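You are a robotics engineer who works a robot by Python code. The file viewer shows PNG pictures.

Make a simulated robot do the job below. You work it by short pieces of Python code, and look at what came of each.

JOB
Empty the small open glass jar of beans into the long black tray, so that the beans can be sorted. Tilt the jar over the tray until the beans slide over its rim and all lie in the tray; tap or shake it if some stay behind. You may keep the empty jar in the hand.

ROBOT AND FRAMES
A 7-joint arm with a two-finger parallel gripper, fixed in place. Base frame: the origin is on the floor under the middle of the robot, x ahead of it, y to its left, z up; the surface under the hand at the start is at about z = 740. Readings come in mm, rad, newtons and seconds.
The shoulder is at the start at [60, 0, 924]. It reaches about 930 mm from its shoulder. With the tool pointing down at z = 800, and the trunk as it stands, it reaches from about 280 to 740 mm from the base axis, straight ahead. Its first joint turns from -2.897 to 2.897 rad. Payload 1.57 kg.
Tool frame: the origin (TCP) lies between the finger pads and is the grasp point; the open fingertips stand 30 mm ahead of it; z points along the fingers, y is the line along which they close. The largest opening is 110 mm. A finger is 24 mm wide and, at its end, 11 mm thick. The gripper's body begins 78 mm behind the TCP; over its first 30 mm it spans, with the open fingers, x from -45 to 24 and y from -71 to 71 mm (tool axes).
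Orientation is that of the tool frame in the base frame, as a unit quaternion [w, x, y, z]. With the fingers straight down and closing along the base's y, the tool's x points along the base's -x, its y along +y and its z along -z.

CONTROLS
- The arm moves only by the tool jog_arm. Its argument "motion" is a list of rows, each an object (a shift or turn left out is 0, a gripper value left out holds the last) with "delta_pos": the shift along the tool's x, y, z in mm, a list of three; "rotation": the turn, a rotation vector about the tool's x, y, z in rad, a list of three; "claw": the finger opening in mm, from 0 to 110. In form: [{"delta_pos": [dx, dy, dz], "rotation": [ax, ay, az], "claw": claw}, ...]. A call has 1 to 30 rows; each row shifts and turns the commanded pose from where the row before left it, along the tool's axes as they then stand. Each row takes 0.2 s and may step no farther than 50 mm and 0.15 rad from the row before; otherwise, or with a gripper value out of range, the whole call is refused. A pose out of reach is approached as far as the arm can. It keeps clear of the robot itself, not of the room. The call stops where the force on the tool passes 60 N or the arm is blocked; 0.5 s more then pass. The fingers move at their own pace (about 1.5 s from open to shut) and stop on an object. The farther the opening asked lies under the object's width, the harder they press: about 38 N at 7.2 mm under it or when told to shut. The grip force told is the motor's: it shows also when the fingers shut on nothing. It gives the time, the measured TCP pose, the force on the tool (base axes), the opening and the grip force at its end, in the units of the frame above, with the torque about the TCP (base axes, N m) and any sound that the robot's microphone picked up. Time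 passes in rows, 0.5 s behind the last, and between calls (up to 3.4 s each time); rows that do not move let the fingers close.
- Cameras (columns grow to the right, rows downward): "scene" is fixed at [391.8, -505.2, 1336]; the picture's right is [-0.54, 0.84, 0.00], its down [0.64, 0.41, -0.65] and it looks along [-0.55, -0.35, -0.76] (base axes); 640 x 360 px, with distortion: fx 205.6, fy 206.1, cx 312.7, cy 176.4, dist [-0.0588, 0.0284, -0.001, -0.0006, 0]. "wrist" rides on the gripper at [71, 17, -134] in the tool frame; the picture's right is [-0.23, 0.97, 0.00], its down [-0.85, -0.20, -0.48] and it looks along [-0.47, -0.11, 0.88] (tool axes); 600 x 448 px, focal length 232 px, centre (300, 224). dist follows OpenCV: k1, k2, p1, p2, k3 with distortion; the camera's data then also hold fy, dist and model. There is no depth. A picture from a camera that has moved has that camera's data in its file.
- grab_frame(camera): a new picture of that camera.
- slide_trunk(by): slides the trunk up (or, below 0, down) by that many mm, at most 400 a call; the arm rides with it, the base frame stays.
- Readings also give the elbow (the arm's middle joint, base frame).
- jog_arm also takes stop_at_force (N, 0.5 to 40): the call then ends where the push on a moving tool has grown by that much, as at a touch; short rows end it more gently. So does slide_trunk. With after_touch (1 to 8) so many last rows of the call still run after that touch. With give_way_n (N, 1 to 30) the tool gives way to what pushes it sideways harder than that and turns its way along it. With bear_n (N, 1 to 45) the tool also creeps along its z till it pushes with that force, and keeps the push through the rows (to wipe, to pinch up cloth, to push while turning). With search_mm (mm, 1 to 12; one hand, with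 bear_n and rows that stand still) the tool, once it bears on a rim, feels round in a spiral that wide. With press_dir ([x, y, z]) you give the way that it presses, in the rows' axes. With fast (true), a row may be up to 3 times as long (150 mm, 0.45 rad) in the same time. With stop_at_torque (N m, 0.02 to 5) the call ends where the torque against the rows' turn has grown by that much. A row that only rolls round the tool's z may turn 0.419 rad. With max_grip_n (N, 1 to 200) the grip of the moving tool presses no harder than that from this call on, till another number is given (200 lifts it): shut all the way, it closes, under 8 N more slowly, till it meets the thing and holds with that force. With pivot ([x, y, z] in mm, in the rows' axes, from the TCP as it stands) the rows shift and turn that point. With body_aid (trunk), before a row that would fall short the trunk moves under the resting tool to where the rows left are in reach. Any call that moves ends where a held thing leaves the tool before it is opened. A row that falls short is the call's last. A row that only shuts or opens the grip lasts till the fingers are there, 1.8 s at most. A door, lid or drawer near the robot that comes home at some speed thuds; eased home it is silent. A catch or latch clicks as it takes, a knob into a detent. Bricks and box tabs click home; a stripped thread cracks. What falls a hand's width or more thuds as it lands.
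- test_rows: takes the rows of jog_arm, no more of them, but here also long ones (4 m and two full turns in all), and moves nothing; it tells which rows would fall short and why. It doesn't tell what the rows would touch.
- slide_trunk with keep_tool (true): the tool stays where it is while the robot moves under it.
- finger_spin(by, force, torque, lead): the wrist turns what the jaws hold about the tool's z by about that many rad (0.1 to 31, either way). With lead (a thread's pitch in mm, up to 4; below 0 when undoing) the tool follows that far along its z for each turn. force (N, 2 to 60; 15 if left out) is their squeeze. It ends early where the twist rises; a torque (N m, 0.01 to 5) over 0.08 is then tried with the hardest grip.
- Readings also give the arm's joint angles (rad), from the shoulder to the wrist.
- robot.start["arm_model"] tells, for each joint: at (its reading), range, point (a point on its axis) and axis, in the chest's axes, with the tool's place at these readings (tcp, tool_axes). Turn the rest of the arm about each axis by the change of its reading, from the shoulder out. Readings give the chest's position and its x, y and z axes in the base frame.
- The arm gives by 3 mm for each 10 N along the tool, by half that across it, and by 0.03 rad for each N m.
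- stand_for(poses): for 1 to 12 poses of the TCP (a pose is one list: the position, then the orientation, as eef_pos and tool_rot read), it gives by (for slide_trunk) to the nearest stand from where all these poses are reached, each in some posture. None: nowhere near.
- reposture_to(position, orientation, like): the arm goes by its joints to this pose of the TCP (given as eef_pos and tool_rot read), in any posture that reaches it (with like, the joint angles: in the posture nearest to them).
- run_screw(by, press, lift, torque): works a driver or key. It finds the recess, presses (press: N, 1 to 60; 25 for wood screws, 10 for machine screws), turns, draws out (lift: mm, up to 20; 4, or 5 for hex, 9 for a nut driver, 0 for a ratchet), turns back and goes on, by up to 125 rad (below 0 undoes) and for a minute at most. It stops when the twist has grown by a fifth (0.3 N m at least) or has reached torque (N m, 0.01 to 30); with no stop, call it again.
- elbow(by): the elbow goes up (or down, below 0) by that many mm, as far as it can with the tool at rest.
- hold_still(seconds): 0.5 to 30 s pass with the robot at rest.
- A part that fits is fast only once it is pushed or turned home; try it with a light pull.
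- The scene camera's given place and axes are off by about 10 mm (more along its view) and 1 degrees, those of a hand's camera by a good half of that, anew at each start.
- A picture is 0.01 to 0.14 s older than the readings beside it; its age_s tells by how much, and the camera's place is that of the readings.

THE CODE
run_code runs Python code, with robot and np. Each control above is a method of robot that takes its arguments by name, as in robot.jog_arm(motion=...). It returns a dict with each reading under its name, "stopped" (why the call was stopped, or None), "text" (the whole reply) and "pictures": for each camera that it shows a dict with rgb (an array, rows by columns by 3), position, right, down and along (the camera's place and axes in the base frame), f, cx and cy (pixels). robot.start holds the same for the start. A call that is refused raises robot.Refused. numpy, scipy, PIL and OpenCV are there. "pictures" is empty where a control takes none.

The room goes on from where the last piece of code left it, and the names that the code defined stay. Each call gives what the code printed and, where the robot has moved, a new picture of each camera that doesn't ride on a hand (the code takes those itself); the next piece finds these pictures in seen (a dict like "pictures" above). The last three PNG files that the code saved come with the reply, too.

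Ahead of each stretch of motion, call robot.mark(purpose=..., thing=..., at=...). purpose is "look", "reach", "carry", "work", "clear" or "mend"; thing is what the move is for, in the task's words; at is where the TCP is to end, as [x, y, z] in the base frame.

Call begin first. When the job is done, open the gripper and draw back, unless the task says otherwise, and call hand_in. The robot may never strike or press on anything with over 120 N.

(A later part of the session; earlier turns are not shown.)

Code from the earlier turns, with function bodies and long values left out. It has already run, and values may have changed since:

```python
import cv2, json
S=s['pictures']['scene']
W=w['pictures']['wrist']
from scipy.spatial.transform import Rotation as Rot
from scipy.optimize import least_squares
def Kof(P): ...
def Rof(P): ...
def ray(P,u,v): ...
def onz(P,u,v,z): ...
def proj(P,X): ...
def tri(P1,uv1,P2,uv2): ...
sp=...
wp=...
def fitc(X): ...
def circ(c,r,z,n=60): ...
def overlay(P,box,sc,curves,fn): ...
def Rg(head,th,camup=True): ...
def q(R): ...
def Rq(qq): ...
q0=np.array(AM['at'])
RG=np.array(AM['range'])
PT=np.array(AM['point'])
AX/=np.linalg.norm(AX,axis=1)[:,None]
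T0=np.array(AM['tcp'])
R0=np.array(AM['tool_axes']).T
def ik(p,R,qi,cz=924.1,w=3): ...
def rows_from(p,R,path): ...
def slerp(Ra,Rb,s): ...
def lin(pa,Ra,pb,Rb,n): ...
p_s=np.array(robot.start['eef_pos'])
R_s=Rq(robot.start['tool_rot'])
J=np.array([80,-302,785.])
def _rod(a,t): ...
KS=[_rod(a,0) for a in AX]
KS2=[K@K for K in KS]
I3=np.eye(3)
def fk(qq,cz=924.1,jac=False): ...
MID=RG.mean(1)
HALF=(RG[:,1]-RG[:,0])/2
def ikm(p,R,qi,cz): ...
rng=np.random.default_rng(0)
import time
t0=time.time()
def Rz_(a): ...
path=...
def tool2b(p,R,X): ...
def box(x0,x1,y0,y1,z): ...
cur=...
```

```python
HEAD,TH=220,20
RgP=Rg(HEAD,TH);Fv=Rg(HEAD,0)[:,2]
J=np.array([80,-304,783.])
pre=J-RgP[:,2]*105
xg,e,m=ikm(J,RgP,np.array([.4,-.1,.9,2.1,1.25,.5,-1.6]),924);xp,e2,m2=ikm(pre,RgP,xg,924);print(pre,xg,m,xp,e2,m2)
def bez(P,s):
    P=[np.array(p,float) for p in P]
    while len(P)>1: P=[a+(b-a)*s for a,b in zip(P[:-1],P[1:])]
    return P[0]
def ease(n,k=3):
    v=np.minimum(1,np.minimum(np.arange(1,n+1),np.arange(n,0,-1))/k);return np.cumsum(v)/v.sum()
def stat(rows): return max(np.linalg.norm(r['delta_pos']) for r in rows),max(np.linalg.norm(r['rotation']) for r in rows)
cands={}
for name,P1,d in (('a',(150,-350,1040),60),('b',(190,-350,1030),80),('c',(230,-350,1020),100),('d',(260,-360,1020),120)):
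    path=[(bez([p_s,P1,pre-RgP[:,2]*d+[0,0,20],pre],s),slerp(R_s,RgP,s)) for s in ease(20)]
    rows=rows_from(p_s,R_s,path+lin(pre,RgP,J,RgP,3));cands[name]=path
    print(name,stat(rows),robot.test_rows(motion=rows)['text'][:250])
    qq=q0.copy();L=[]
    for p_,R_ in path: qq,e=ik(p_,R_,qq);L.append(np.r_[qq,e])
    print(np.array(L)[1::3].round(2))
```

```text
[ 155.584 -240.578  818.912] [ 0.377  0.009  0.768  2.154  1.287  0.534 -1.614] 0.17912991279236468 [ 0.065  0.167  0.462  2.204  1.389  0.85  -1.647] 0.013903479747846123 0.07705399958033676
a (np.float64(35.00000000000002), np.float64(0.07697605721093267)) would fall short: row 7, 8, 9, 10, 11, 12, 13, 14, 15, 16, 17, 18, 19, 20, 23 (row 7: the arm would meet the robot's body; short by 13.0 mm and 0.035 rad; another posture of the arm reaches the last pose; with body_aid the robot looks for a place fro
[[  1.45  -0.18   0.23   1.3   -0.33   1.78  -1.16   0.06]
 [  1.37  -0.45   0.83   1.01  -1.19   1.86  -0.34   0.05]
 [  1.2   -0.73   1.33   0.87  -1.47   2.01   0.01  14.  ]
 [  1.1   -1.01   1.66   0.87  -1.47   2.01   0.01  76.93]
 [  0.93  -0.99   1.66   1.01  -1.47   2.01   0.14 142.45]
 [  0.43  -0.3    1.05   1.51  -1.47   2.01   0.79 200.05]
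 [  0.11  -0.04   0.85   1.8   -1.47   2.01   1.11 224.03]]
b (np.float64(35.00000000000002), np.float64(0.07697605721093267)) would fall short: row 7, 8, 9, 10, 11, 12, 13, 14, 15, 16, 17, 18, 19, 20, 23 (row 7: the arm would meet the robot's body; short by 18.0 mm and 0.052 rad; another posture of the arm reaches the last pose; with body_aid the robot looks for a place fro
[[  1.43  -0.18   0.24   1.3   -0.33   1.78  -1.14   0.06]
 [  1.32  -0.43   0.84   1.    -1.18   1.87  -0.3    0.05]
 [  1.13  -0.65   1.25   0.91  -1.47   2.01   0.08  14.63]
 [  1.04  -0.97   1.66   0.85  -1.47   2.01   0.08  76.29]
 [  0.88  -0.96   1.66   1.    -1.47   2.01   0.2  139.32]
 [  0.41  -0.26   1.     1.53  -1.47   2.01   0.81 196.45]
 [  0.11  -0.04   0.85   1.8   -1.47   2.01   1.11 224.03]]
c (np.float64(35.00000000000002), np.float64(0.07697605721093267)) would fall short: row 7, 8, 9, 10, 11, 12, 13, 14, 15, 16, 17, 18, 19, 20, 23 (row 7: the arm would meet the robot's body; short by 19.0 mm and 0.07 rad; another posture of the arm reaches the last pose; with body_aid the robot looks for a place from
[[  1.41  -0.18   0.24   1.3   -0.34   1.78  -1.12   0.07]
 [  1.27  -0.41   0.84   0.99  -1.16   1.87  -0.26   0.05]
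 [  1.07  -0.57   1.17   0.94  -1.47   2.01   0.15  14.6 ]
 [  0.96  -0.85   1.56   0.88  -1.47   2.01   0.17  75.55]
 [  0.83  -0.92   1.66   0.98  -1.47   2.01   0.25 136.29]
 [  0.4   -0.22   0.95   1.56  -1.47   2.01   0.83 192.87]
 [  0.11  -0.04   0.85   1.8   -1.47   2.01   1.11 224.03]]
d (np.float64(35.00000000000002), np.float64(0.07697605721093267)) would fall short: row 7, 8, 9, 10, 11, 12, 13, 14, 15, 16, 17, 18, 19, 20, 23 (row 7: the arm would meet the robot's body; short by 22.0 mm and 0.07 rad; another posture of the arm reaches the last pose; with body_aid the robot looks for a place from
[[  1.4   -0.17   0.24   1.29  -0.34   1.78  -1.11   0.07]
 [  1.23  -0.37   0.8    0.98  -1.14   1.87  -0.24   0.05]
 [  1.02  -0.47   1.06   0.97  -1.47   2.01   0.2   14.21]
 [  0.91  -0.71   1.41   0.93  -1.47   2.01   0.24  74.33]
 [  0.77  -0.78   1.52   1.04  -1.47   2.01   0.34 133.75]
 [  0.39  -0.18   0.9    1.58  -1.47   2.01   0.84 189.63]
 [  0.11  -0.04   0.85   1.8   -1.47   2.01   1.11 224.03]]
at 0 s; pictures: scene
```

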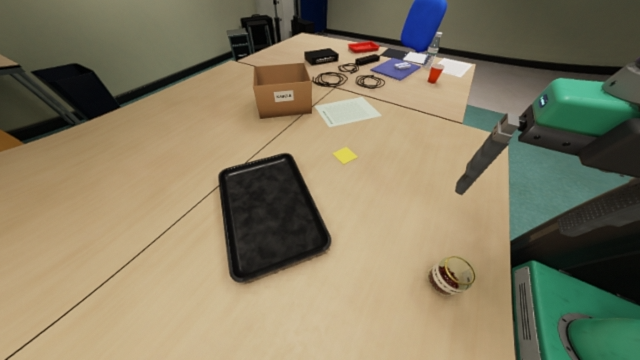

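```python
for name,P1,d in (('j',None,0),('b',(190,-350,1030),80),('c',(230,-350,1020),100),('d',(260,-360,1000),120)):
    path=[]
    for s in ease(19):
        pj,Rj,_=fk(q0+(xp-q0)*s)
        Rj=Rot.from_matrix(Rj).as_matrix()
        path.append((pj if P1 is None else bez([p_s,P1,pre-RgP[:,2]*d+[0,0,10],pre],s),Rj))
    path[-1]=(pre,RgP)
    up=J+[0,-30,70];Pp=np.array([235,-805,840.]);Rt=Rg(262,20)
    ext=[(J,RgP),(up,RgP)]+lin(up,RgP,Pp,Rt,3)+[(Pp,Rg(262,t_)@Rz_(a)) for a,t_ in ((1,20),(2,20),(2.6,15),(3.1,10))]
    rows=rows_from(p_s,R_s,path+ext);cands[name]=path
    print(name,stat(rows[:19]),robot.test_rows(motion=rows)['text'][:250])
    qq=q0.copy();L=[]
    for p_,R_ in path+ext: qq,e=ik(p_,R_,qq);L.append(np.r_[qq,e,p_,fk(qq)[2][3:6,2]])
    if name in 'jc': print(np.array2string(np.array(L).round(2),max_line_width=200))
```

```text
j (np.float64(43.45997143833753), np.float64(0.15636626984112179)) every row is in reach
[[   1.42   -0.12    0.18    1.29    0.03    1.8    -1.45    0.    117.22 -374.1  1107.69 1233.27 1333.76 1350.67]
 [   1.36   -0.11    0.21    1.31    0.08    1.77   -1.45    0.01  136.79 -377.04 1085.76 1231.85 1316.12 1328.61]
 [   1.28   -0.11    0.25    1.35    0.16    1.71   -1.46    0.02  164.48 -377.35 1052.27 1229.26 1288.89 1294.74]
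 [   1.21   -0.11    0.3     1.39    0.21    1.66   -1.45    0.03  189.41 -373.04 1018.39 1226.13 1260.94 1260.3 ]
 [   1.14   -0.07    0.26    1.48    0.23    1.59   -1.41    0.15  210.77 -364.57  984.6  1226.75 1233.45 1225.63]
 [   1.04   -0.02    0.22    1.57    0.38    1.53   -1.48    0.1   227.88 -352.57  951.44 1226.62 1205.38 1191.21]
 [   0.96    0.      0.23    1.63    0.47    1.47   -1.5     0.03  240.21 -337.84  919.54 1224.52 1176.97 1157.38]
 [   0.88    0.02    0.24    1.69    0.56    1.42   -1.51    0.02  247.45 -321.3   889.58 1221.96 1148.67 1124.48]
 [   0.8     0.03    0.26    1.74    0.64    1.36   -1.53    0.01  249.54 -303.96  862.25 1219.1  1120.7  1092.85]
 [   0.72    0.05    0.28    1.79    0.72    1.3    -1.54    0.01  246.69 -286.88  838.24 1215.98 1093.29 1062.79]
 [   0.63    0.07    0.3     1.84    0.81    1.25   -1.55    0.01  239.43 -271.07  818.18 1212.61 1066.62 1034.56]
 [   0.55    0.08    0.33    1.9     0.89    1.19   -1.57    0.01  228.54 -257.42  802.65 1209.01 1040.88 1008.4 ]
 [   0.47    0.1     0.35    1.95    0.97    1.13   -1.58    0.01  215.08 -246.65  792.09 1205.19 1016.26  984.49]
 [   0.39    0.11    0.37    2.      1.06    1.08   -1.59    0.01  200.3  -239.21  786.82 1201.18  992.94  962.97]
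 [   0.31    0.13    0.39    2.05    1.14    1.02   -1.61    0.    185.59 -235.25  787.   1196.97  971.06  943.94]
 [   0.23    0.14    0.41    2.1     1.22    0.96   -1.62    0.    172.36 -234.58  792.59 1192.58  950.77  927.46]
 [   0.15    0.16    0.43    2.16    1.31    0.91   -1.63    0.    161.96 -236.65  803.39 1188.03  932.22  913.54]
 [   0.09    0.17    0.45    2.19    1.36    0.87   -1.64    0.    157.2  -239.13  813.3  1184.91  920.87  905.67]
 [   0.07    0.17    0.46    2.21    1.39    0.85   -1.65    0.    155.58 -240.58  818.91 1183.27  915.44  902.07]
 [   0.38    0.15    0.56    2.28    1.26    0.51   -1.55    0.03   80.   -304.    783.   1173.25  889.71  866.16]
 [   0.48    0.03    0.42    2.29    1.37    0.48   -1.85    0.02   80.   -334.    853.   1205.49  950.19  936.13]
 [   0.78    0.26    0.34    1.98    1.2     0.06   -2.15    0.03  131.67 -491.    848.67 1183.36  955.74  931.81]
 [   1.      0.53    0.23    1.6     0.89   -0.15   -2.51    0.03  183.33 -648.    844.33 1145.77  962.33  927.47]
 [   1.17    0.96    0.06    1.06    0.51   -0.09   -2.89    0.06  235.   -805.    840.   1065.1   955.8   923.12]
 [   1.17    0.95    0.08    1.04    0.51   -0.09   -1.89    0.04  235.   -805.    840.   1064.28  955.7   923.18]
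 [   1.17    0.93    0.11    1.02    0.51   -0.09   -0.89    0.04  235.   -805.    840.   1063.37  955.52  923.16]
 [   1.16    0.93    0.16    1.02    0.55   -0.2    -0.26    0.03  235.   -805.    840.   1056.69  937.08  902.9 ]
 [   1.15    0.94    0.2     1.      0.59   -0.32    0.27    0.02  235.   -805.    840.   1046.8   917.48  882.17]]
b (np.float64(25.967039393461487), np.float64(0.15636626984112179)) would fall short: row 11, 12, 13, 14, 15, 16, 17, 18, 19, 20, 21, 22, 23, 24, 25, 26, 27, 28 (row 11: the arm would meet the robot's body; short by 12.0 mm and 0.052 rad; another posture of the arm reaches the last pose; with body_aid the robot looks
c (np.float64(27.156351197113818), np.float64(0.15636626984112179)) would fall short: row 11, 12, 13, 14, 15, 16, 17, 18, 19, 20, 21, 22, 23, 24, 25, 26, 27, 28 (row 11: the arm would meet the robot's body; short by 10.0 mm and 0.052 rad; another posture of the arm reaches the last pose; with body_aid the robot looks
[[   1.42   -0.13    0.18    1.29    0.03    1.81   -1.45    0.    114.37 -370.16 1112.26 1233.67 1337.44 1355.24]
 [   1.38   -0.13    0.19    1.31    0.06    1.8    -1.46    0.01  127.67 -366.33 1100.21 1233.18 1327.78 1343.06]
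 [   1.33   -0.15    0.22    1.36    0.09    1.78   -1.44    0.    145.5  -358.44 1081.31 1232.49 1312.46 1323.79]
 [   1.28   -0.17    0.24    1.41    0.06    1.76   -1.38    0.01  160.87 -348.4  1061.61 1231.86 1296.32 1303.51]
 [   1.25   -0.2     0.27    1.46   -0.06    1.74   -1.24    0.05  173.85 -336.66 1041.32 1230.88 1279.42 1282.38]
 [   1.24   -0.25    0.37    1.46   -0.3     1.73   -1.      0.1   184.51 -323.7  1020.65 1226.36 1261.11 1260.46]
 [   1.22   -0.34    0.6     1.36   -0.57    1.75   -0.72    0.11  192.9  -309.98  999.8  1213.67 1240.11 1237.69]
 [   1.18   -0.43    0.82    1.24   -0.78    1.79   -0.49    0.07  199.1  -295.94  978.99 1196.76 1217.11 1213.92]
 [   1.13   -0.51    1.02    1.14   -0.94    1.84   -0.3     0.05  203.18 -282.07  958.42 1179.31 1192.75 1189.04]
 [   1.07   -0.57    1.18    1.07   -1.08    1.9    -0.13    0.03  205.21 -268.82  938.31 1162.62 1167.01 1162.88]
 [   1.     -0.61    1.32    1.02   -1.18    1.97    0.02    0.03  205.25 -256.65  918.86 1147.11 1139.71 1135.26]
 [   0.95   -0.47    1.17    1.16   -1.47    2.01    0.36    6.41  203.37 -246.02  900.29 1159.53 1110.41 1108.  ]
 [   0.89   -0.51    1.26    1.15   -1.47    2.01    0.38   38.49  199.64 -237.4   882.79 1149.56 1090.58 1087.92]
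 [   0.83   -0.54    1.33    1.15   -1.47    2.01    0.42   73.37  194.12 -231.25  866.6  1141.99 1071.2  1068.22]
 [   0.75   -0.53    1.35    1.18   -1.47    2.01    0.47  110.9   186.89 -228.03  851.9  1138.99 1051.27 1047.84]
 [   0.64   -0.43    1.25    1.28   -1.47    2.01    0.59  150.53  178.01 -228.2   838.91 1145.09 1026.63 1022.41]
 [   0.43   -0.18    0.98    1.53   -1.47    2.01    0.82  190.05  167.55 -232.23  827.85 1160.28  986.17  980.54]
 [   0.23   -0.05    0.84    1.72   -1.47    2.01    1.01  213.76  159.74 -237.29  821.64 1164.13  948.79  942.18]
 [   0.11   -0.04    0.85    1.8    -1.47    2.01    1.11  224.03  155.58 -240.58  818.91 1161.97  928.39  921.35]
 [  -0.66   -1.28    1.51    2.57   -1.47    2.01    1.45  258.08   80.   -304.    783.   1112.94  850.95  843.3 ]
 [  -0.67   -0.98    1.27    2.57   -1.47    2.01    1.47  285.49   80.   -334.    853.   1150.58  879.78  871.96]
 [  -2.22    0.52    1.66    2.57   -0.9    -0.31    0.1   172.25  131.67 -491.    848.67  939.72  912.49  914.17]
 [  -1.94    0.51    1.66    2.57   -0.39   -0.27    0.1   273.4   183.33 -648.    844.33  941.23  911.6   913.48]
 [  -1.85    0.51    1.66    2.57   -0.17   -0.22    0.07  411.96  235.   -805.    840.    942.04  911.12  912.78]
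 [  -1.87    2.06    1.66    1.3    -0.24   -0.43    0.98  267.92  235.   -805.    840.    739.83  793.8   816.75]
 [  -1.87    2.06    1.66    1.3    -0.24   -0.43    1.98  267.9   235.   -805.    840.    739.83  793.78  816.73]
 [  -1.87    2.06    1.66    1.29   -0.24   -0.36    2.57  262.02  235.   -805.    840.    739.83  788.88  810.59]
 [  -1.89    2.06    1.66    1.28   -0.27   -0.3     3.    257.65  235.   -805.    840.    739.83  785.22  805.89]]
d (np.float64(31.11446246861799), np.float64(0.15636626984112179)) would fall short: row 11, 12, 13, 14, 15, 16, 17, 18, 19, 20, 21, 22, 23, 24, 25, 26, 27, 28 (row 11: the arm would meet the robot's body; short by 7.0 mm and 0.035 rad; another posture of the arm reaches the last pose; with body_aid the robot looks
at 0 s; pictures: scene
```

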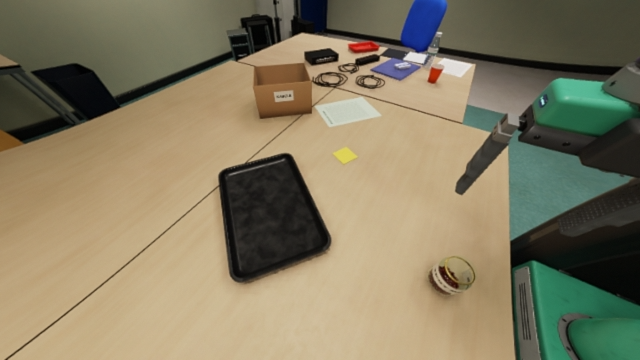

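```python
ss=np.linspace(0,1,21)
def qpath(c,s):
    c=c.reshape(3,7); return q0+(xp-q0)*s+sum(c[k]*np.sin((k+1)*np.pi*s) for k in range(3))
def opt(wt):
    def f(c):
        Q=np.array([qpath(c,s) for s in ss]);X=np.array([fk(x)[0] for x in Q])
        m=np.minimum(Q-RG[:,0],RG[:,1]-Q)
        zmin=pre[2]+(1-ss)*150
        return np.r_[np.diff(Q,axis=0).ravel()*300,np.diff(Q,2,axis=0).ravel()*900,wt*np.diff(X,axis=0).ravel(),3*np.diff(X,2,axis=0).ravel(),2*np.maximum(0,zmin-X[:,2]),2000*np.maximum(0,.07-m).ravel(),2000*np.maximum(0,Q[:,5]-1.83)]
    return least_squares(f,np.zeros(21),max_nfev=30).x
for wt in (0.3,1,2):
    c=opt(wt)
    path=[]
    for s in ease(23):
        pj,Rj,_=fk(qpath(c,s));path.append((pj,Rot.from_matrix(Rj).as_matrix()))
    path[-1]=(pre,RgP);cands[wt]=path
    Rt=Rg(250,20)
    ext=[(J,RgP),(up,RgP)]+lin(up,RgP,Pp,Rt,2)+[(Pp,Rg(250,t_)@Rz_(a)) for a,t_ in ((1.5,20),(2.6,15),(3.1,10))]
    rows=rows_from(p_s,R_s,path+ext)
    print(wt,stat(rows[:23]),robot.test_rows(motion=rows)['text'][:250])
    qq=q0.copy();L=[]
    for (p_,R_),s in zip(path,ease(23)): qq,e=ik(p_,R_,qq);L.append(np.r_[qq,qpath(c,s)[4],e,p_,tool2b(p_,R_,[[x,y,30] for x in(-12,12) for y in (-66,66)])[:,2].min()])
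    print(np.array2string(np.array(L)[::2].round(2),max_line_width=200))
```

```text
0.3 (np.float64(24.918253561412264), np.float64(0.16180007546573094)) every row is in reach
[[   1.43   -0.13    0.18    1.29    0.03    1.81   -1.45    0.03    0.    113.25 -372.18 1112.38 1082.03]
 [   1.34   -0.15    0.22    1.35    0.16    1.74   -1.46    0.17    0.02  141.02 -371.47 1081.07 1049.24]
 [   1.24   -0.18    0.29    1.41    0.29    1.66   -1.45    0.33    0.02  169.21 -365.73 1041.94 1009.1 ]
 [   1.13   -0.12    0.18    1.59    0.41    1.56   -1.44    0.48    0.2   191.98 -355.54 1002.39  969.05]
 [   1.     -0.09    0.14    1.7     0.61    1.46   -1.49    0.64    0.03  208.5  -341.86  965.03  932.26]
 [   0.87   -0.08    0.15    1.78    0.77    1.35   -1.52    0.79    0.01  217.37 -325.82  932.21  899.21]
 [   0.73   -0.06    0.17    1.86    0.93    1.25   -1.54    0.95    0.01  217.88 -308.29  904.45  866.97]
 [   0.59   -0.04    0.2     1.94    1.08    1.15   -1.57    1.09    0.01  210.96 -289.81  880.18  838.94]
 [   0.44   -0.      0.24    2.02    1.21    1.05   -1.59    1.22    0.    198.64 -271.22  857.47  815.32]
 [   0.29    0.06    0.31    2.1     1.3     0.96   -1.61    1.3     0.    182.61 -254.54  836.62  798.5 ]
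 [   0.14    0.14    0.38    2.18    1.36    0.89   -1.63    1.36    0.    164.31 -243.13  821.87  793.6 ]
 [   0.07    0.19    0.43    2.22    1.38    0.85   -1.64    1.39    0.    155.58 -240.58  818.91  797.38]]
1 (np.float64(20.824852094983633), np.float64(0.16994312998292693)) every row is in reach
[[   1.43   -0.13    0.18    1.29    0.03    1.81   -1.45    0.03    0.    111.34 -371.54 1112.72 1082.34]
 [   1.37   -0.16    0.22    1.36    0.17    1.75   -1.46    0.18    0.02  129.56 -368.47 1083.16 1051.18]
 [   1.29   -0.21    0.29    1.43    0.31    1.67   -1.45    0.35    0.02  147.27 -361.53 1046.31 1013.24]
 [   1.21   -0.17    0.19    1.61    0.39    1.57   -1.4     0.51    0.2   161.83 -351.68 1008.99  975.57]
 [   1.08   -0.13    0.12    1.74    0.62    1.47   -1.48    0.67    0.03  173.14 -339.43  973.03  940.29]
 [   0.95   -0.11    0.12    1.83    0.79    1.37   -1.52    0.82    0.01  180.13 -325.2   940.1   907.06]
 [   0.81   -0.09    0.14    1.91    0.95    1.26   -1.54    0.98    0.01  182.06 -309.26  910.74  873.16]
 [   0.66   -0.06    0.17    1.98    1.1     1.16   -1.56    1.11    0.01  179.65 -291.84  884.34  843.  ]
 [   0.5    -0.01    0.22    2.06    1.21    1.06   -1.58    1.23    0.    174.5  -273.7   859.99  817.84]
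 [   0.33    0.06    0.29    2.13    1.3     0.97   -1.6     1.31    0.    167.54 -256.69  838.23  800.23]
 [   0.16    0.15    0.36    2.2     1.36    0.89   -1.62    1.37    0.    159.29 -244.05  822.62  794.42]
 [   0.07    0.2     0.41    2.24    1.38    0.85   -1.63    1.39    0.    155.58 -240.58  818.91  797.38]]
2 (np.float64(18.22446814344301), np.float64(0.18177852889510185)) every row is in reach
[[   1.43   -0.13    0.18    1.29    0.03    1.81   -1.45    0.03    0.    109.74 -370.77 1113.29 1082.91]
 [   1.39   -0.18    0.22    1.37    0.18    1.75   -1.46    0.18    0.02  120.12 -364.43 1086.58 1054.6 ]
 [   1.33   -0.24    0.29    1.45    0.33    1.68   -1.45    0.36    0.02  129.65 -354.85 1053.35 1020.32]
 [   1.28   -0.26    0.26    1.59    0.35    1.6    -1.36    0.53    0.1   138.11 -343.87 1019.66  986.69]
 [   1.15   -0.18    0.1     1.78    0.64    1.49   -1.47    0.7     0.05  145.78 -332.03  986.62  954.58]
 [   1.02   -0.16    0.09    1.87    0.82    1.39   -1.51    0.86    0.02  151.62 -319.41  954.98  921.38]
 [   0.88   -0.14    0.11    1.95    0.98    1.28   -1.54    1.01    0.01  154.88 -305.7   924.91  886.54]
 [   0.72   -0.1     0.15    2.02    1.12    1.17   -1.56    1.14    0.01  156.13 -290.55  896.18  853.86]
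 [   0.55   -0.04    0.2     2.09    1.23    1.07   -1.58    1.25    0.01  156.7  -274.17  868.73  825.53]
 [   0.36    0.05    0.27    2.15    1.31    0.97   -1.6     1.32    0.    156.82 -257.89  843.62  804.76]
 [   0.17    0.15    0.35    2.21    1.36    0.89   -1.62    1.37    0.    155.89 -244.71  824.47  795.93]
 [   0.07    0.21    0.39    2.24    1.38    0.85   -1.63    1.39    0.    155.58 -240.58  818.91  797.38]]
at 0 s; pictures: scene
```

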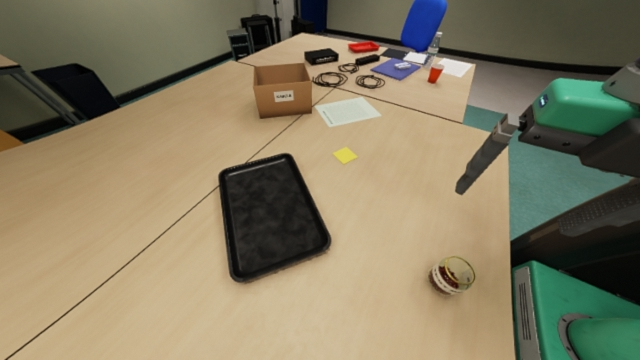

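```python
c=opt(0.5)
def fpose(s):
    pj,Rj,_=fk(qpath(c,s));return pj,Rot.from_matrix(Rj).as_matrix()
def timed(fun,dp,dr,k=3,N=200):
    sv=np.linspace(0,1,N);P=[fun(s) for s in sv]
    d=[max(np.linalg.norm(b[0]-a[0])/dp,Rot.from_matrix(a[1].T@b[1]).magnitude()/dr) for a,b in zip(P[:-1],P[1:])]
    cum=np.r_[0,np.cumsum(d)];n=int(np.ceil(cum[-1]))+k-1
    return [fun(s) for s in np.interp(ease(n,k)*cum[-1],cum,sv)]
path=timed(fpose,30,.125);path[-1]=(pre,RgP)
rowsA=rows_from(p_s,R_s,path);print(len(rowsA),stat(rowsA))
print(robot.test_rows(motion=rows_from(p_s,R_s,path+ext))['text'])
FP=[[x,y,z] for x in(-12,12) for y in (-66,-55,55,66) for z in (30,0,-40)]
for p_,R_ in path:
    X=tool2b(p_,R_,FP);d=np.hypot(np.maximum(0,np.linalg.norm(X[:,:2]-J[:2],axis=1)-41),np.maximum(0,X[:,2]-830))
    print(p_.round(),round(d.min()),round(X[:,2].min()))
```

```text
20 (np.float64(29.690782966727383), np.float64(0.12375614111172707))
every row is in reach
[ 114. -372. 1111.] 251 1081
[ 127. -372. 1096.] 237 1065
[ 144. -370. 1072.] 214 1040
[ 160. -366. 1048.] 193 1015
[ 174. -360. 1022.] 172 989
[ 187. -353.  996.] 152 963
[ 197. -343.  970.] 133 937
[ 205. -332.  944.] 116 912
[ 208. -317.  918.] 101 883
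[ 207. -303.  897.] 88 858
[ 202. -291.  881.] 76 840
[ 197. -280.  867.] 66 825
[ 191. -270.  856.] 59 814
[ 185. -262.  846.] 53 805
[ 179. -256.  837.] 49 799
[ 173. -250.  830.] 47 795
[ 167. -246.  825.] 46 794
[ 161. -242.  821.] 45 794
[ 157. -241.  819.] 45 796
[ 156. -241.  819.] 45 797
at 0 s; pictures: scene
```

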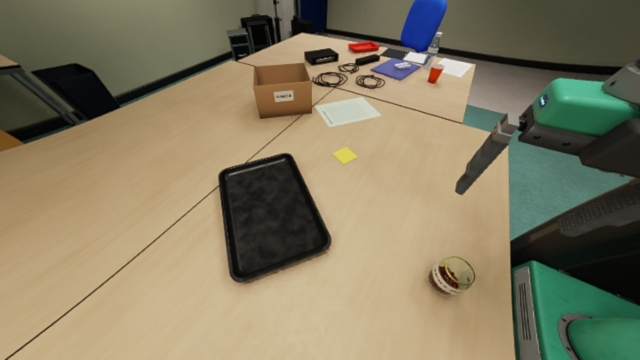

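```python
robot.mark(purpose='reach',thing='small open glass jar of beans',at=[float(v) for v in J])
r=robot.jog_arm(motion=rowsA);print(r['text'])
cp,cR=pre.copy(),RgP.copy()
print(np.array(r['eef_pos'])-cp,Rot.from_matrix(cR.T@Rq(r['tool_rot'])).as_rotvec())
W1=robot.grab_frame(camera='wrist')['pictures']['wrist']
overlay(W1,(0,0,600,448),2,[(circ(J,31,825),(255,0,0)),(circ(J,40,740),(0,0,255))],'w1.png')
```

```text
clock: 4.6
eef_pos: [155.2, -240.5, 817.7]
tool_rot: [-0.538, -0.283, 0.77, -0.195]
ft_force: [-0.3, -0.8, 0.4]
ft_torque: [0.0, -0.03, -0.05]
opening: 110.0
grip_force: 0.0
joint angles: [0.065, 0.236, 0.328, 2.288, 1.361, 0.843, -1.618]
elbow: [208.8, -6.7, 1190.4]
joints allow a turn about the tool's z of: [4.712, -1.396]
trunk travel left (down, up): [-331.0, 259.0]
chest position: [-0.4, -0.2, 924.1]
chest axes: [[1.0, 0.0, -0.0002], [0.0, 1.0, 0.0001], [0.0002, -0.0001, 1.0]]
[-0.384  0.078 -1.212] [ 0.002 -0.004 -0.005]
at 5 s; pictures: scene, w1.png
```

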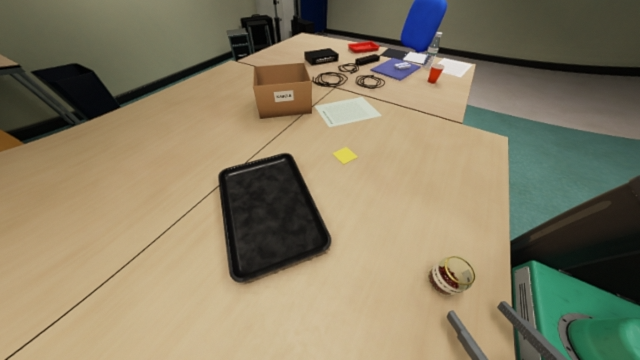

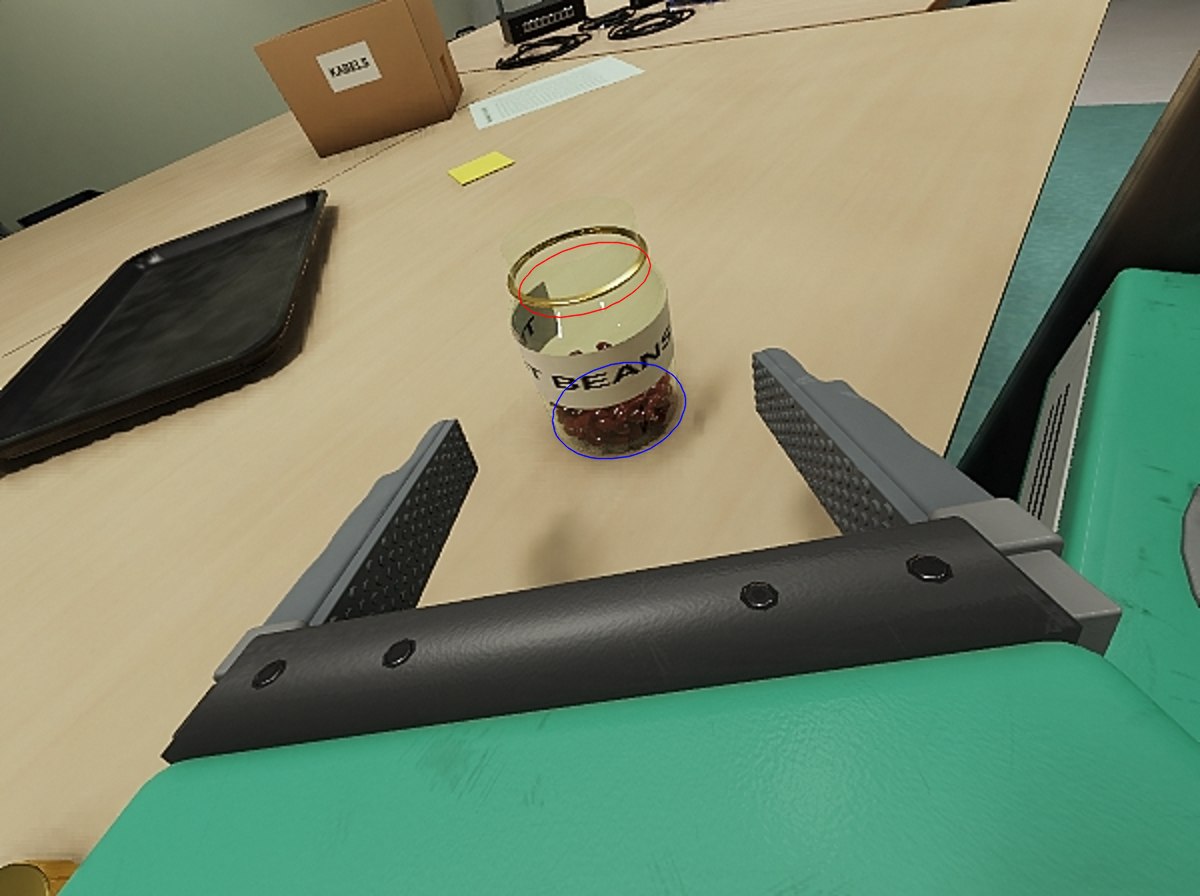

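```python
def avg(cam,n=6):
    Ps=[robot.grab_frame(camera=cam)['pictures'][cam] for _ in range(n)]
    P=dict(Ps[-1]);P['rgb']=np.mean([p['rgb'] for p in Ps],0).round().astype(np.uint8);return P
W1=avg('wrist');S1=avg('scene')
overlay(W1,(235,90,355,240),7,[],'a.png')
overlay(W1,(180,160,440,300),5,[(tool2b(np.array(r['eef_pos']),Rq(r['tool_rot']),[[12,y,-50],[12,y,30],[-12,y,30],[-12,y,-50]]),(255,0,0)) for y in (-55,55)],'b.png')
overlay(S1,(410,235,560,360),7,[],'c.png')
print({k:v for k,v in W1.items() if k!='rgb'})
```

```text
{'position': array([ 224. , -162.2,  931.3]), 'right': array([-0.57 ,  0.794, -0.211]), 'down': array([ 0.697,  0.331, -0.637]), 'along': array([-0.436, -0.51 , -0.742]), 'f': 231.9, 'cx': 300.0, 'cy': 224.0, 'age_s': 0.109}
at 5 s; pictures: a.png, b.png, c.png
```

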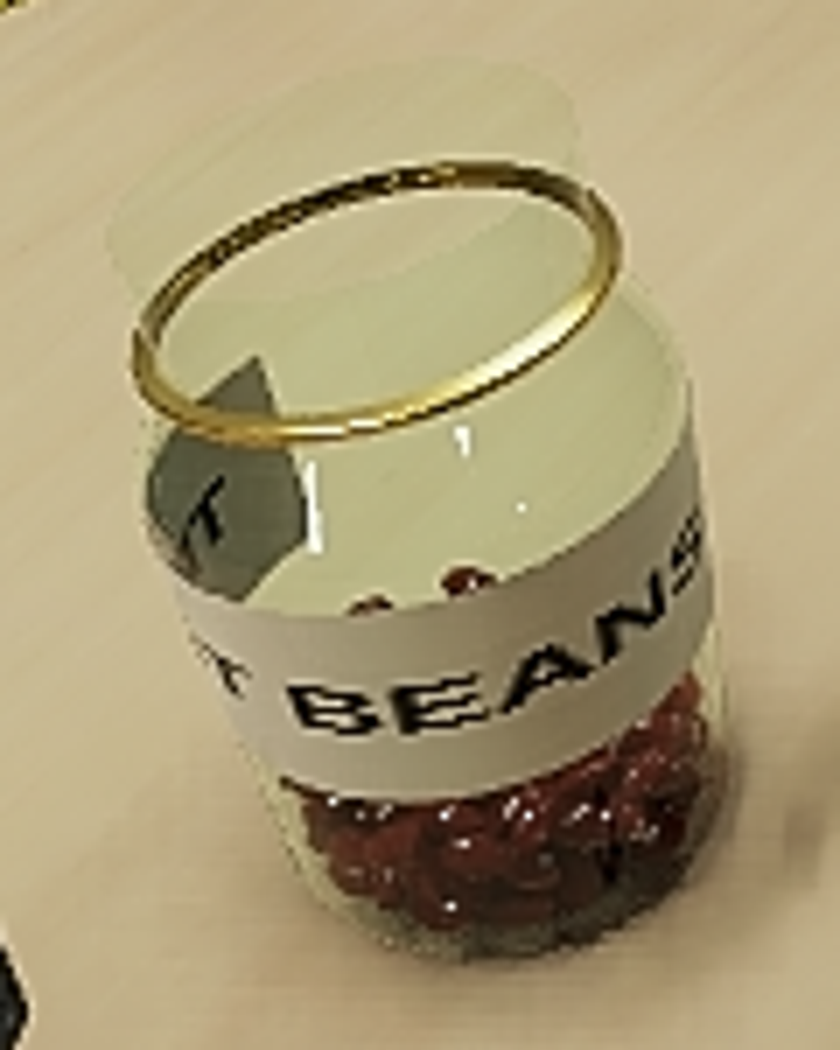

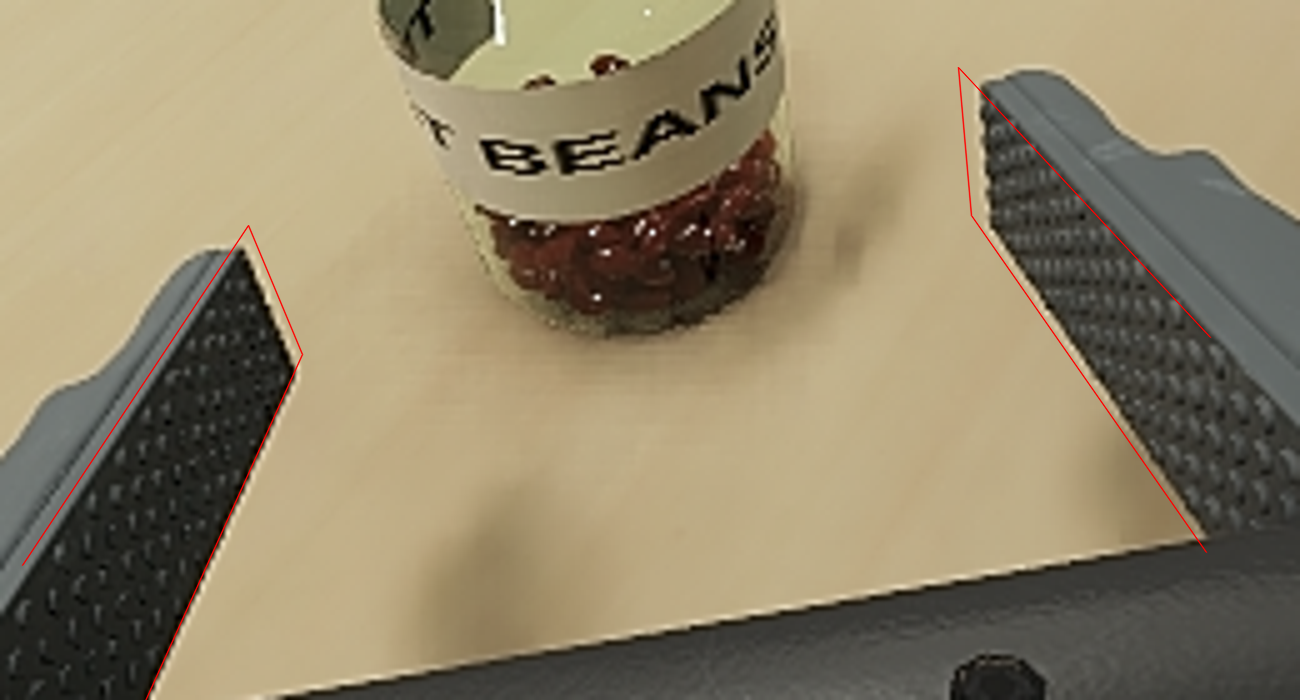

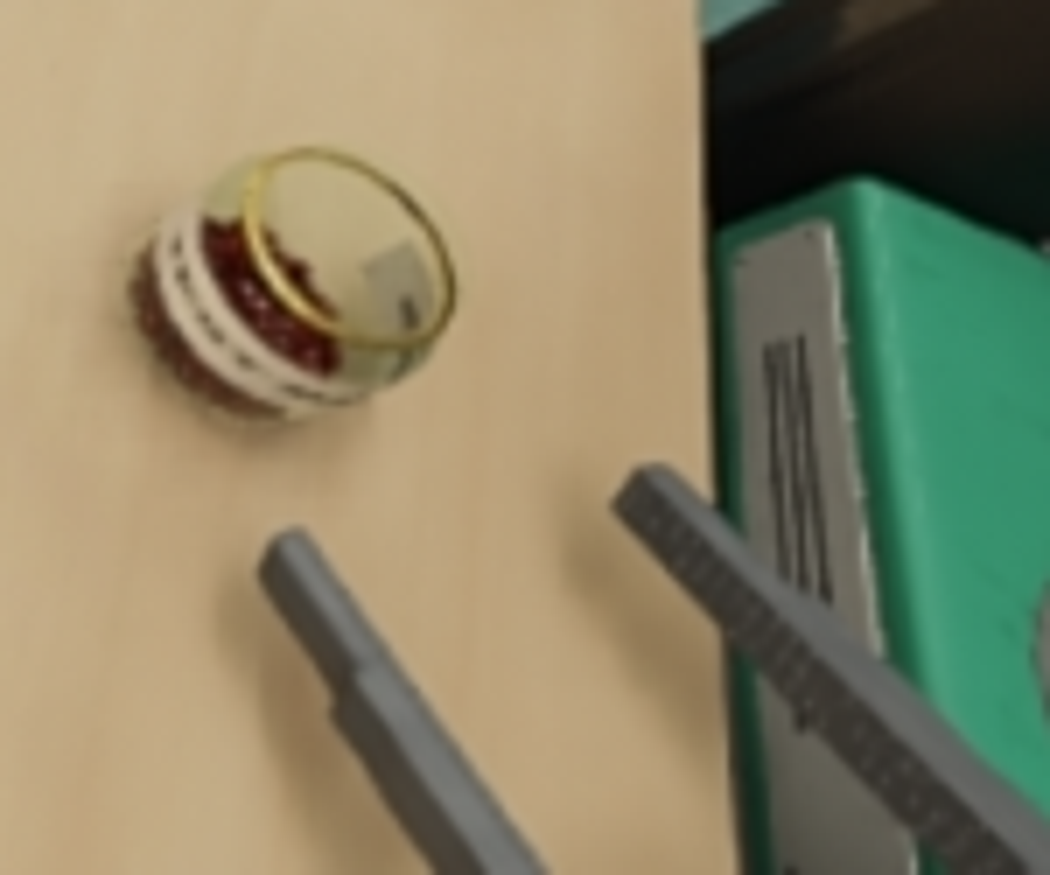

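```python
def px(L,sc,x0,y0): return np.array(L,float)/sc+[x0-.5,y0-.5]
ring1=px([(140,350),(165,300),(230,250),(330,200),(450,172),(550,183),(608,235),(590,300),(520,360),(420,410),(300,433),(200,424),(150,390)],7,235,90)
top1=px([(107,232),(150,170),(250,108),(360,68),(470,56),(550,75),(578,120),(520,205),(400,265),(280,298)],7,235,90)
labt=px([(148,500),(175,565),(240,600),(340,615),(440,603),(550,560),(640,497),(690,420),(255,355),(185,420)],7,235,90)
labb=px([(280,775),(350,797),(430,800),(520,785),(610,745),(690,675)],7,235,90)
base1=px([(330,915),(400,952),(480,963),(570,948),(650,905),(710,835)],7,235,90)
tipsW=px([(240,247),(296,372),(981,88),(990,228)],5,180,160);tipsT=[[12,-55,30],[-12,-55,30],[12,55,30],[-12,55,30]]
tipsS=px([(303,530),(640,466),(612,503)],7,410,235);tipsST=[[12,-55,30],[12,55,30],[-12,55,30]]
p1,R1=np.array(r['eef_pos']),Rq(r['tool_rot'])
def corr(P,e):
    Q=dict(P);Rm=Rof(P);Q['position']=np.array(P['position'])+Rm.T@e[:3];Rn=Rot.from_rotvec(e[3:]).as_matrix()@Rm
    Q['right'],Q['down'],Q['along']=Rn;return Q
def cres(P,pts,c,rr,z):
    uv=proj(P,circ(c,rr,z,241));a,b=uv[:-1],uv[1:];d=b-a
    out=[]
    for p in pts:
        i=np.argmin(np.linalg.norm((a+b)/2-p,axis=1));v=p-a[i];out.append((d[i,0]*v[1]-d[i,1]*v[0])/np.linalg.norm(d[i]))
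    return np.array(out)
def f(x):
    ew,es=x[:6],x[6:12];c=x[12:14];rr,zr,rb,zt,zb,z0,ztop=x[14:21]
    A,B,C=corr(W,ew),corr(W1,ew),corr(S,es)
    return np.r_[cres(A,wp,c,rr,zr)*.7,cres(B,ring1,c,rr,zr),cres(C,sp,c,rr,zr),cres(B,labt,c,rb,zt),cres(B,labb,c,rb,zb),cres(B,base1,c,rb-1.5,z0)*.5,cres(B,top1,c,rr-1,ztop)*.3,
      (proj(B,tool2b(p1,R1,tipsT))-tipsW).ravel()*.4,(proj(C,tool2b(p1,R1,tipsST))-tipsS).ravel()*.5,
      (proj(C,tool2b(p_s,R_s,[[-12,-55,30]]))-px([(127,698)],4,430,20)).ravel()*.3,
      ew[:3]/8,ew[3:]/.015,es[:3]/20,es[3:]/.03,(z0-740)/10]
x0=np.r_[np.zeros(12),80,-304,31,830,39,805,780,740,843]
sol=least_squares(f,x0,x_scale=np.r_[[1]*3,[.003]*3,[1]*3,[.003]*3,[1]*9],diff_step=None);x=sol.x
print(x[:6],x[6:12],x[12:],np.sqrt(np.mean(sol.fun**2)))
EW,ES=x[:6].copy(),x[6:12].copy();jc=x[12:14].copy();rr,zr,rb,zt,zb,z0,ztop=x[14:21]
B=corr(W1,EW);C=corr(S1,ES);A=corr(W,EW)
overlay(B,(235,90,355,240),7,[(circ(jc,a,b),(255,0,0)) for a,b in ((rr,zr),(rb,zt),(rb,zb),(rb-1.5,z0),(rr-1,ztop),(rb,zr-14))],'a.png')
# tray outline
def trayc(P,z,roi,thr=70):
    g=P['rgb'].max(2);m=np.zeros(g.shape,np.uint8);x0,y0,x1,y1=roi;m[y0:y1,x0:x1]=g[y0:y1,x0:x1]<thr
    cs=max(cv2.findContours(m,cv2.RETR_EXTERNAL,cv2.CHAIN_APPROX_NONE)[0],key=cv2.contourArea)[:,0]
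    return np.array([onz(P,*u,z) for u in cs])
for z in (755,765,775):
    X=trayc(C,z,(200,140,350,300),90);rect=cv2.minAreaRect(X[:,:2].astype(np.float32));print(z,rect)
X=trayc(C,765,(200,140,350,300),90)
overlay(B,(0,70,200,260),5,[(X,(255,0,0)),(X-[0,0,25],(0,255,0))],'b.png');overlay(A,(0,80,230,290),4,[(X,(255,0,0))],'c.png')
```

```text
[-0.008 -3.152  5.709  0.     0.005 -0.001] [ 2.703 -5.863 19.722 -0.013  0.008 -0.014] [  78.496 -308.15    30.536  830.898   38.061  810.148  777.147  740.197
  846.728] 0.29991129400591326
755 ((139.40956115722656, -852.628173828125), (446.4847106933594, 292.38165283203125), 53.69462585449219)
765 ((143.55859375, -846.654541015625), (438.64874267578125, 287.250244140625), 53.694618225097656)
775 ((147.70779418945312, -840.6807861328125), (430.8128662109375, 282.11883544921875), 53.69463348388672)
at 5 s; pictures: a.png, b.png, c.png
```

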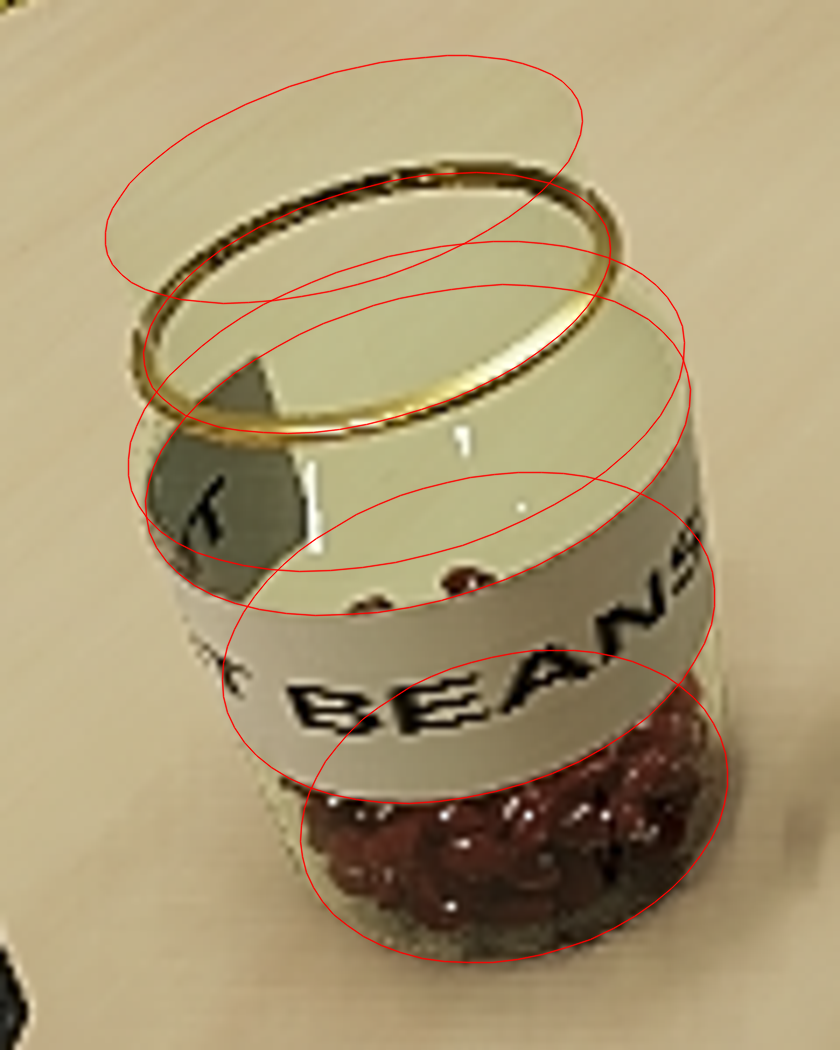

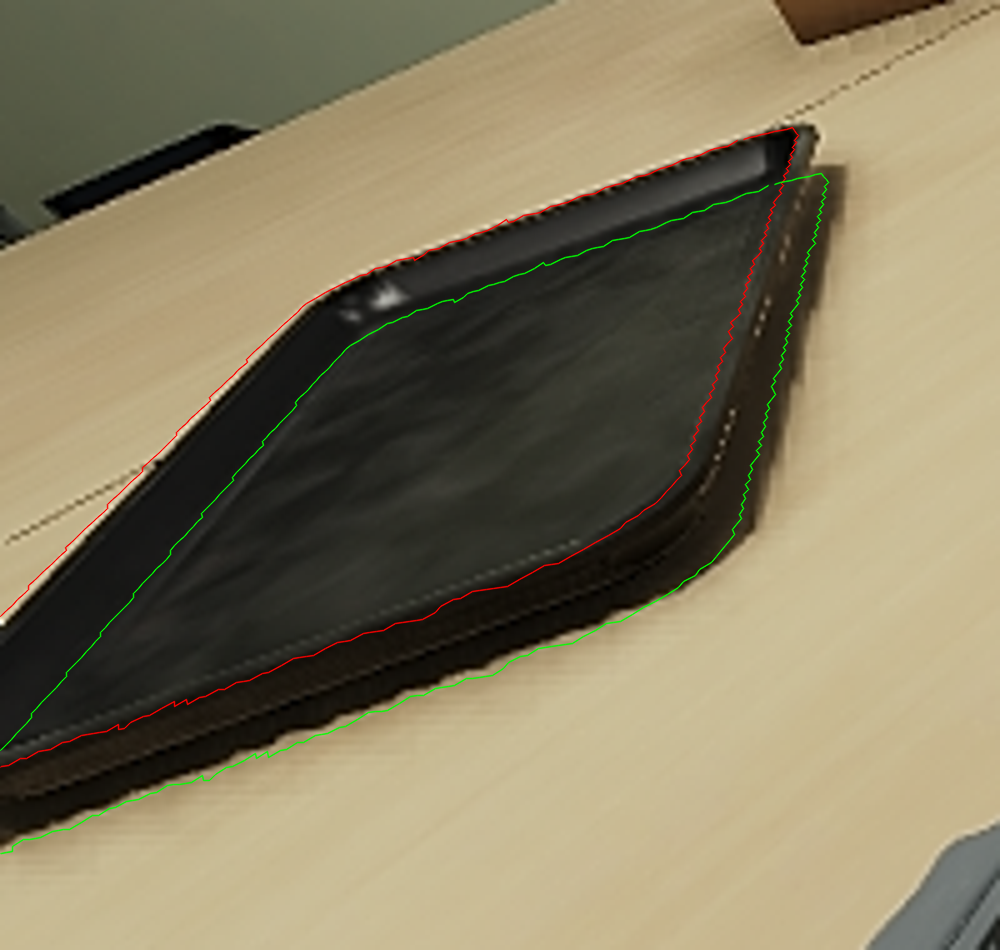

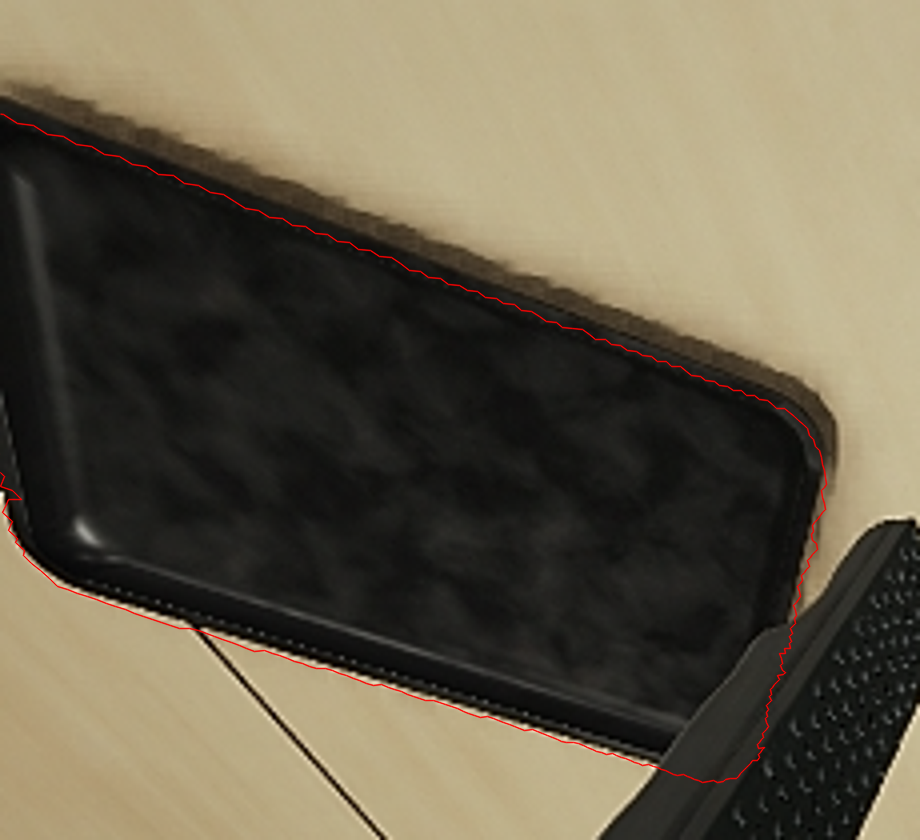

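```python
TH=18;RgG=Rg(HEAD,TH)
G=np.r_[jc,787.]+Fv*2
path=[(cp+(G-cp)*s,slerp(cR,RgG,s)) for s in ease(9)]
rows=rows_from(cp,cR,path)+[dict(claw=0)]
print(robot.test_rows(motion=rows)['text'])
robot.mark(purpose='reach',thing='small open glass jar of beans',at=[float(v) for v in G])
r=robot.jog_arm(motion=rows,max_grip_n=32);print(r['text'])
cp,cR=G.copy(),RgG.copy()
print(np.array(r['eef_pos'])-cp,Rot.from_matrix(cR.T@Rq(r['tool_rot'])).as_rotvec())
W2=corr(avg('wrist',3),EW)
overlay(W2,(0,0,600,448),2,[(circ(jc,a,b),(255,0,0)) for a,b in ((rr,zr),(rb,zt),(rr-1,ztop))],'a.png')
```

```text
every row is in reach
clock: 8.2
eef_pos: [77.6, -309.0, 786.7]
tool_rot: [-0.554, -0.276, 0.759, -0.203]
ft_force: [0.2, 0.0, 0.4]
ft_torque: [0.0, -0.02, 0.04]
opening: 75.0
grip_force: 29.6
joint angles: [0.393, 0.271, 0.433, 2.332, 1.278, 0.489, -1.527]
elbow: [219.8, -63.9, 1168.2]
joints allow a turn about the tool's z of: [4.887, -1.396]
trunk travel left (down, up): [-331.0, 259.0]
chest position: [-0.5, -0.1, 924.1]
chest axes: [[1.0, 0.0, 0.0], [0.0, 1.0, 0.0], [0.0, 0.0, 1.0]]
[ 0.636  0.435 -0.3  ] [0.002 0.005 0.002]
at 8 s; pictures: scene, a.png
```

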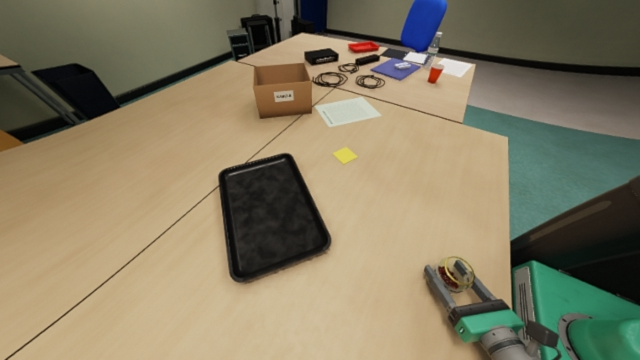

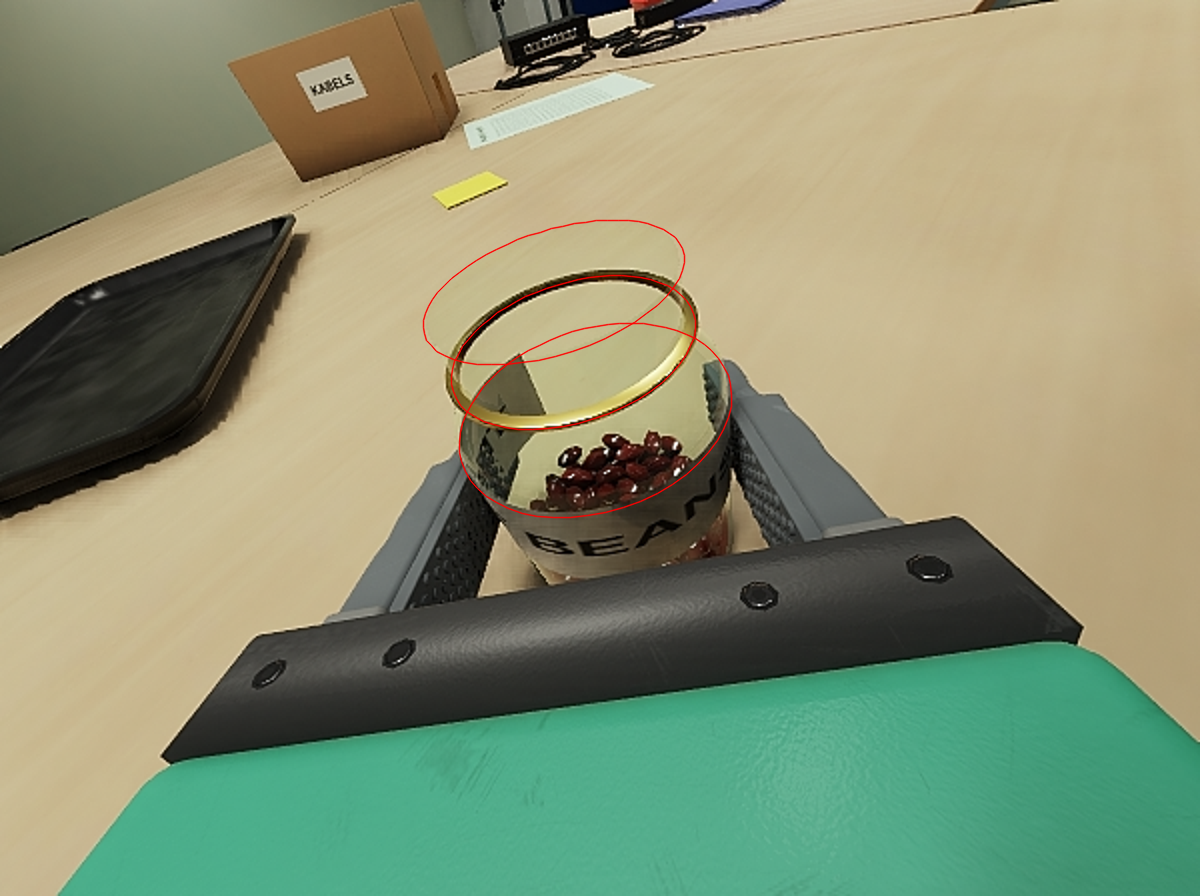

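```python
S2=corr(avg('scene',6),ES);p2,R2=np.array(r['eef_pos']),Rq(r['tool_rot'])
cur=[(tool2b(p2,R2,box(-45,24,-55,55,-78)),(255,0,0)),(tool2b(p2,R2,[[0,0,0],[0,0,-173]]),(255,0,255)),(tool2b(p2,R2,[[71,17,-134],[0,0,-134]]),(255,255,255)),(tool2b(p2,R2,[[100,0,-134],[100,50,-134]]),(255,255,0))]
overlay(S2,(410,240,580,360),7,cur,'a.png');overlay(S2,(410,240,580,360),7,[],'b.png')
```

```text
at 8 s; pictures: a.png, b.png
```

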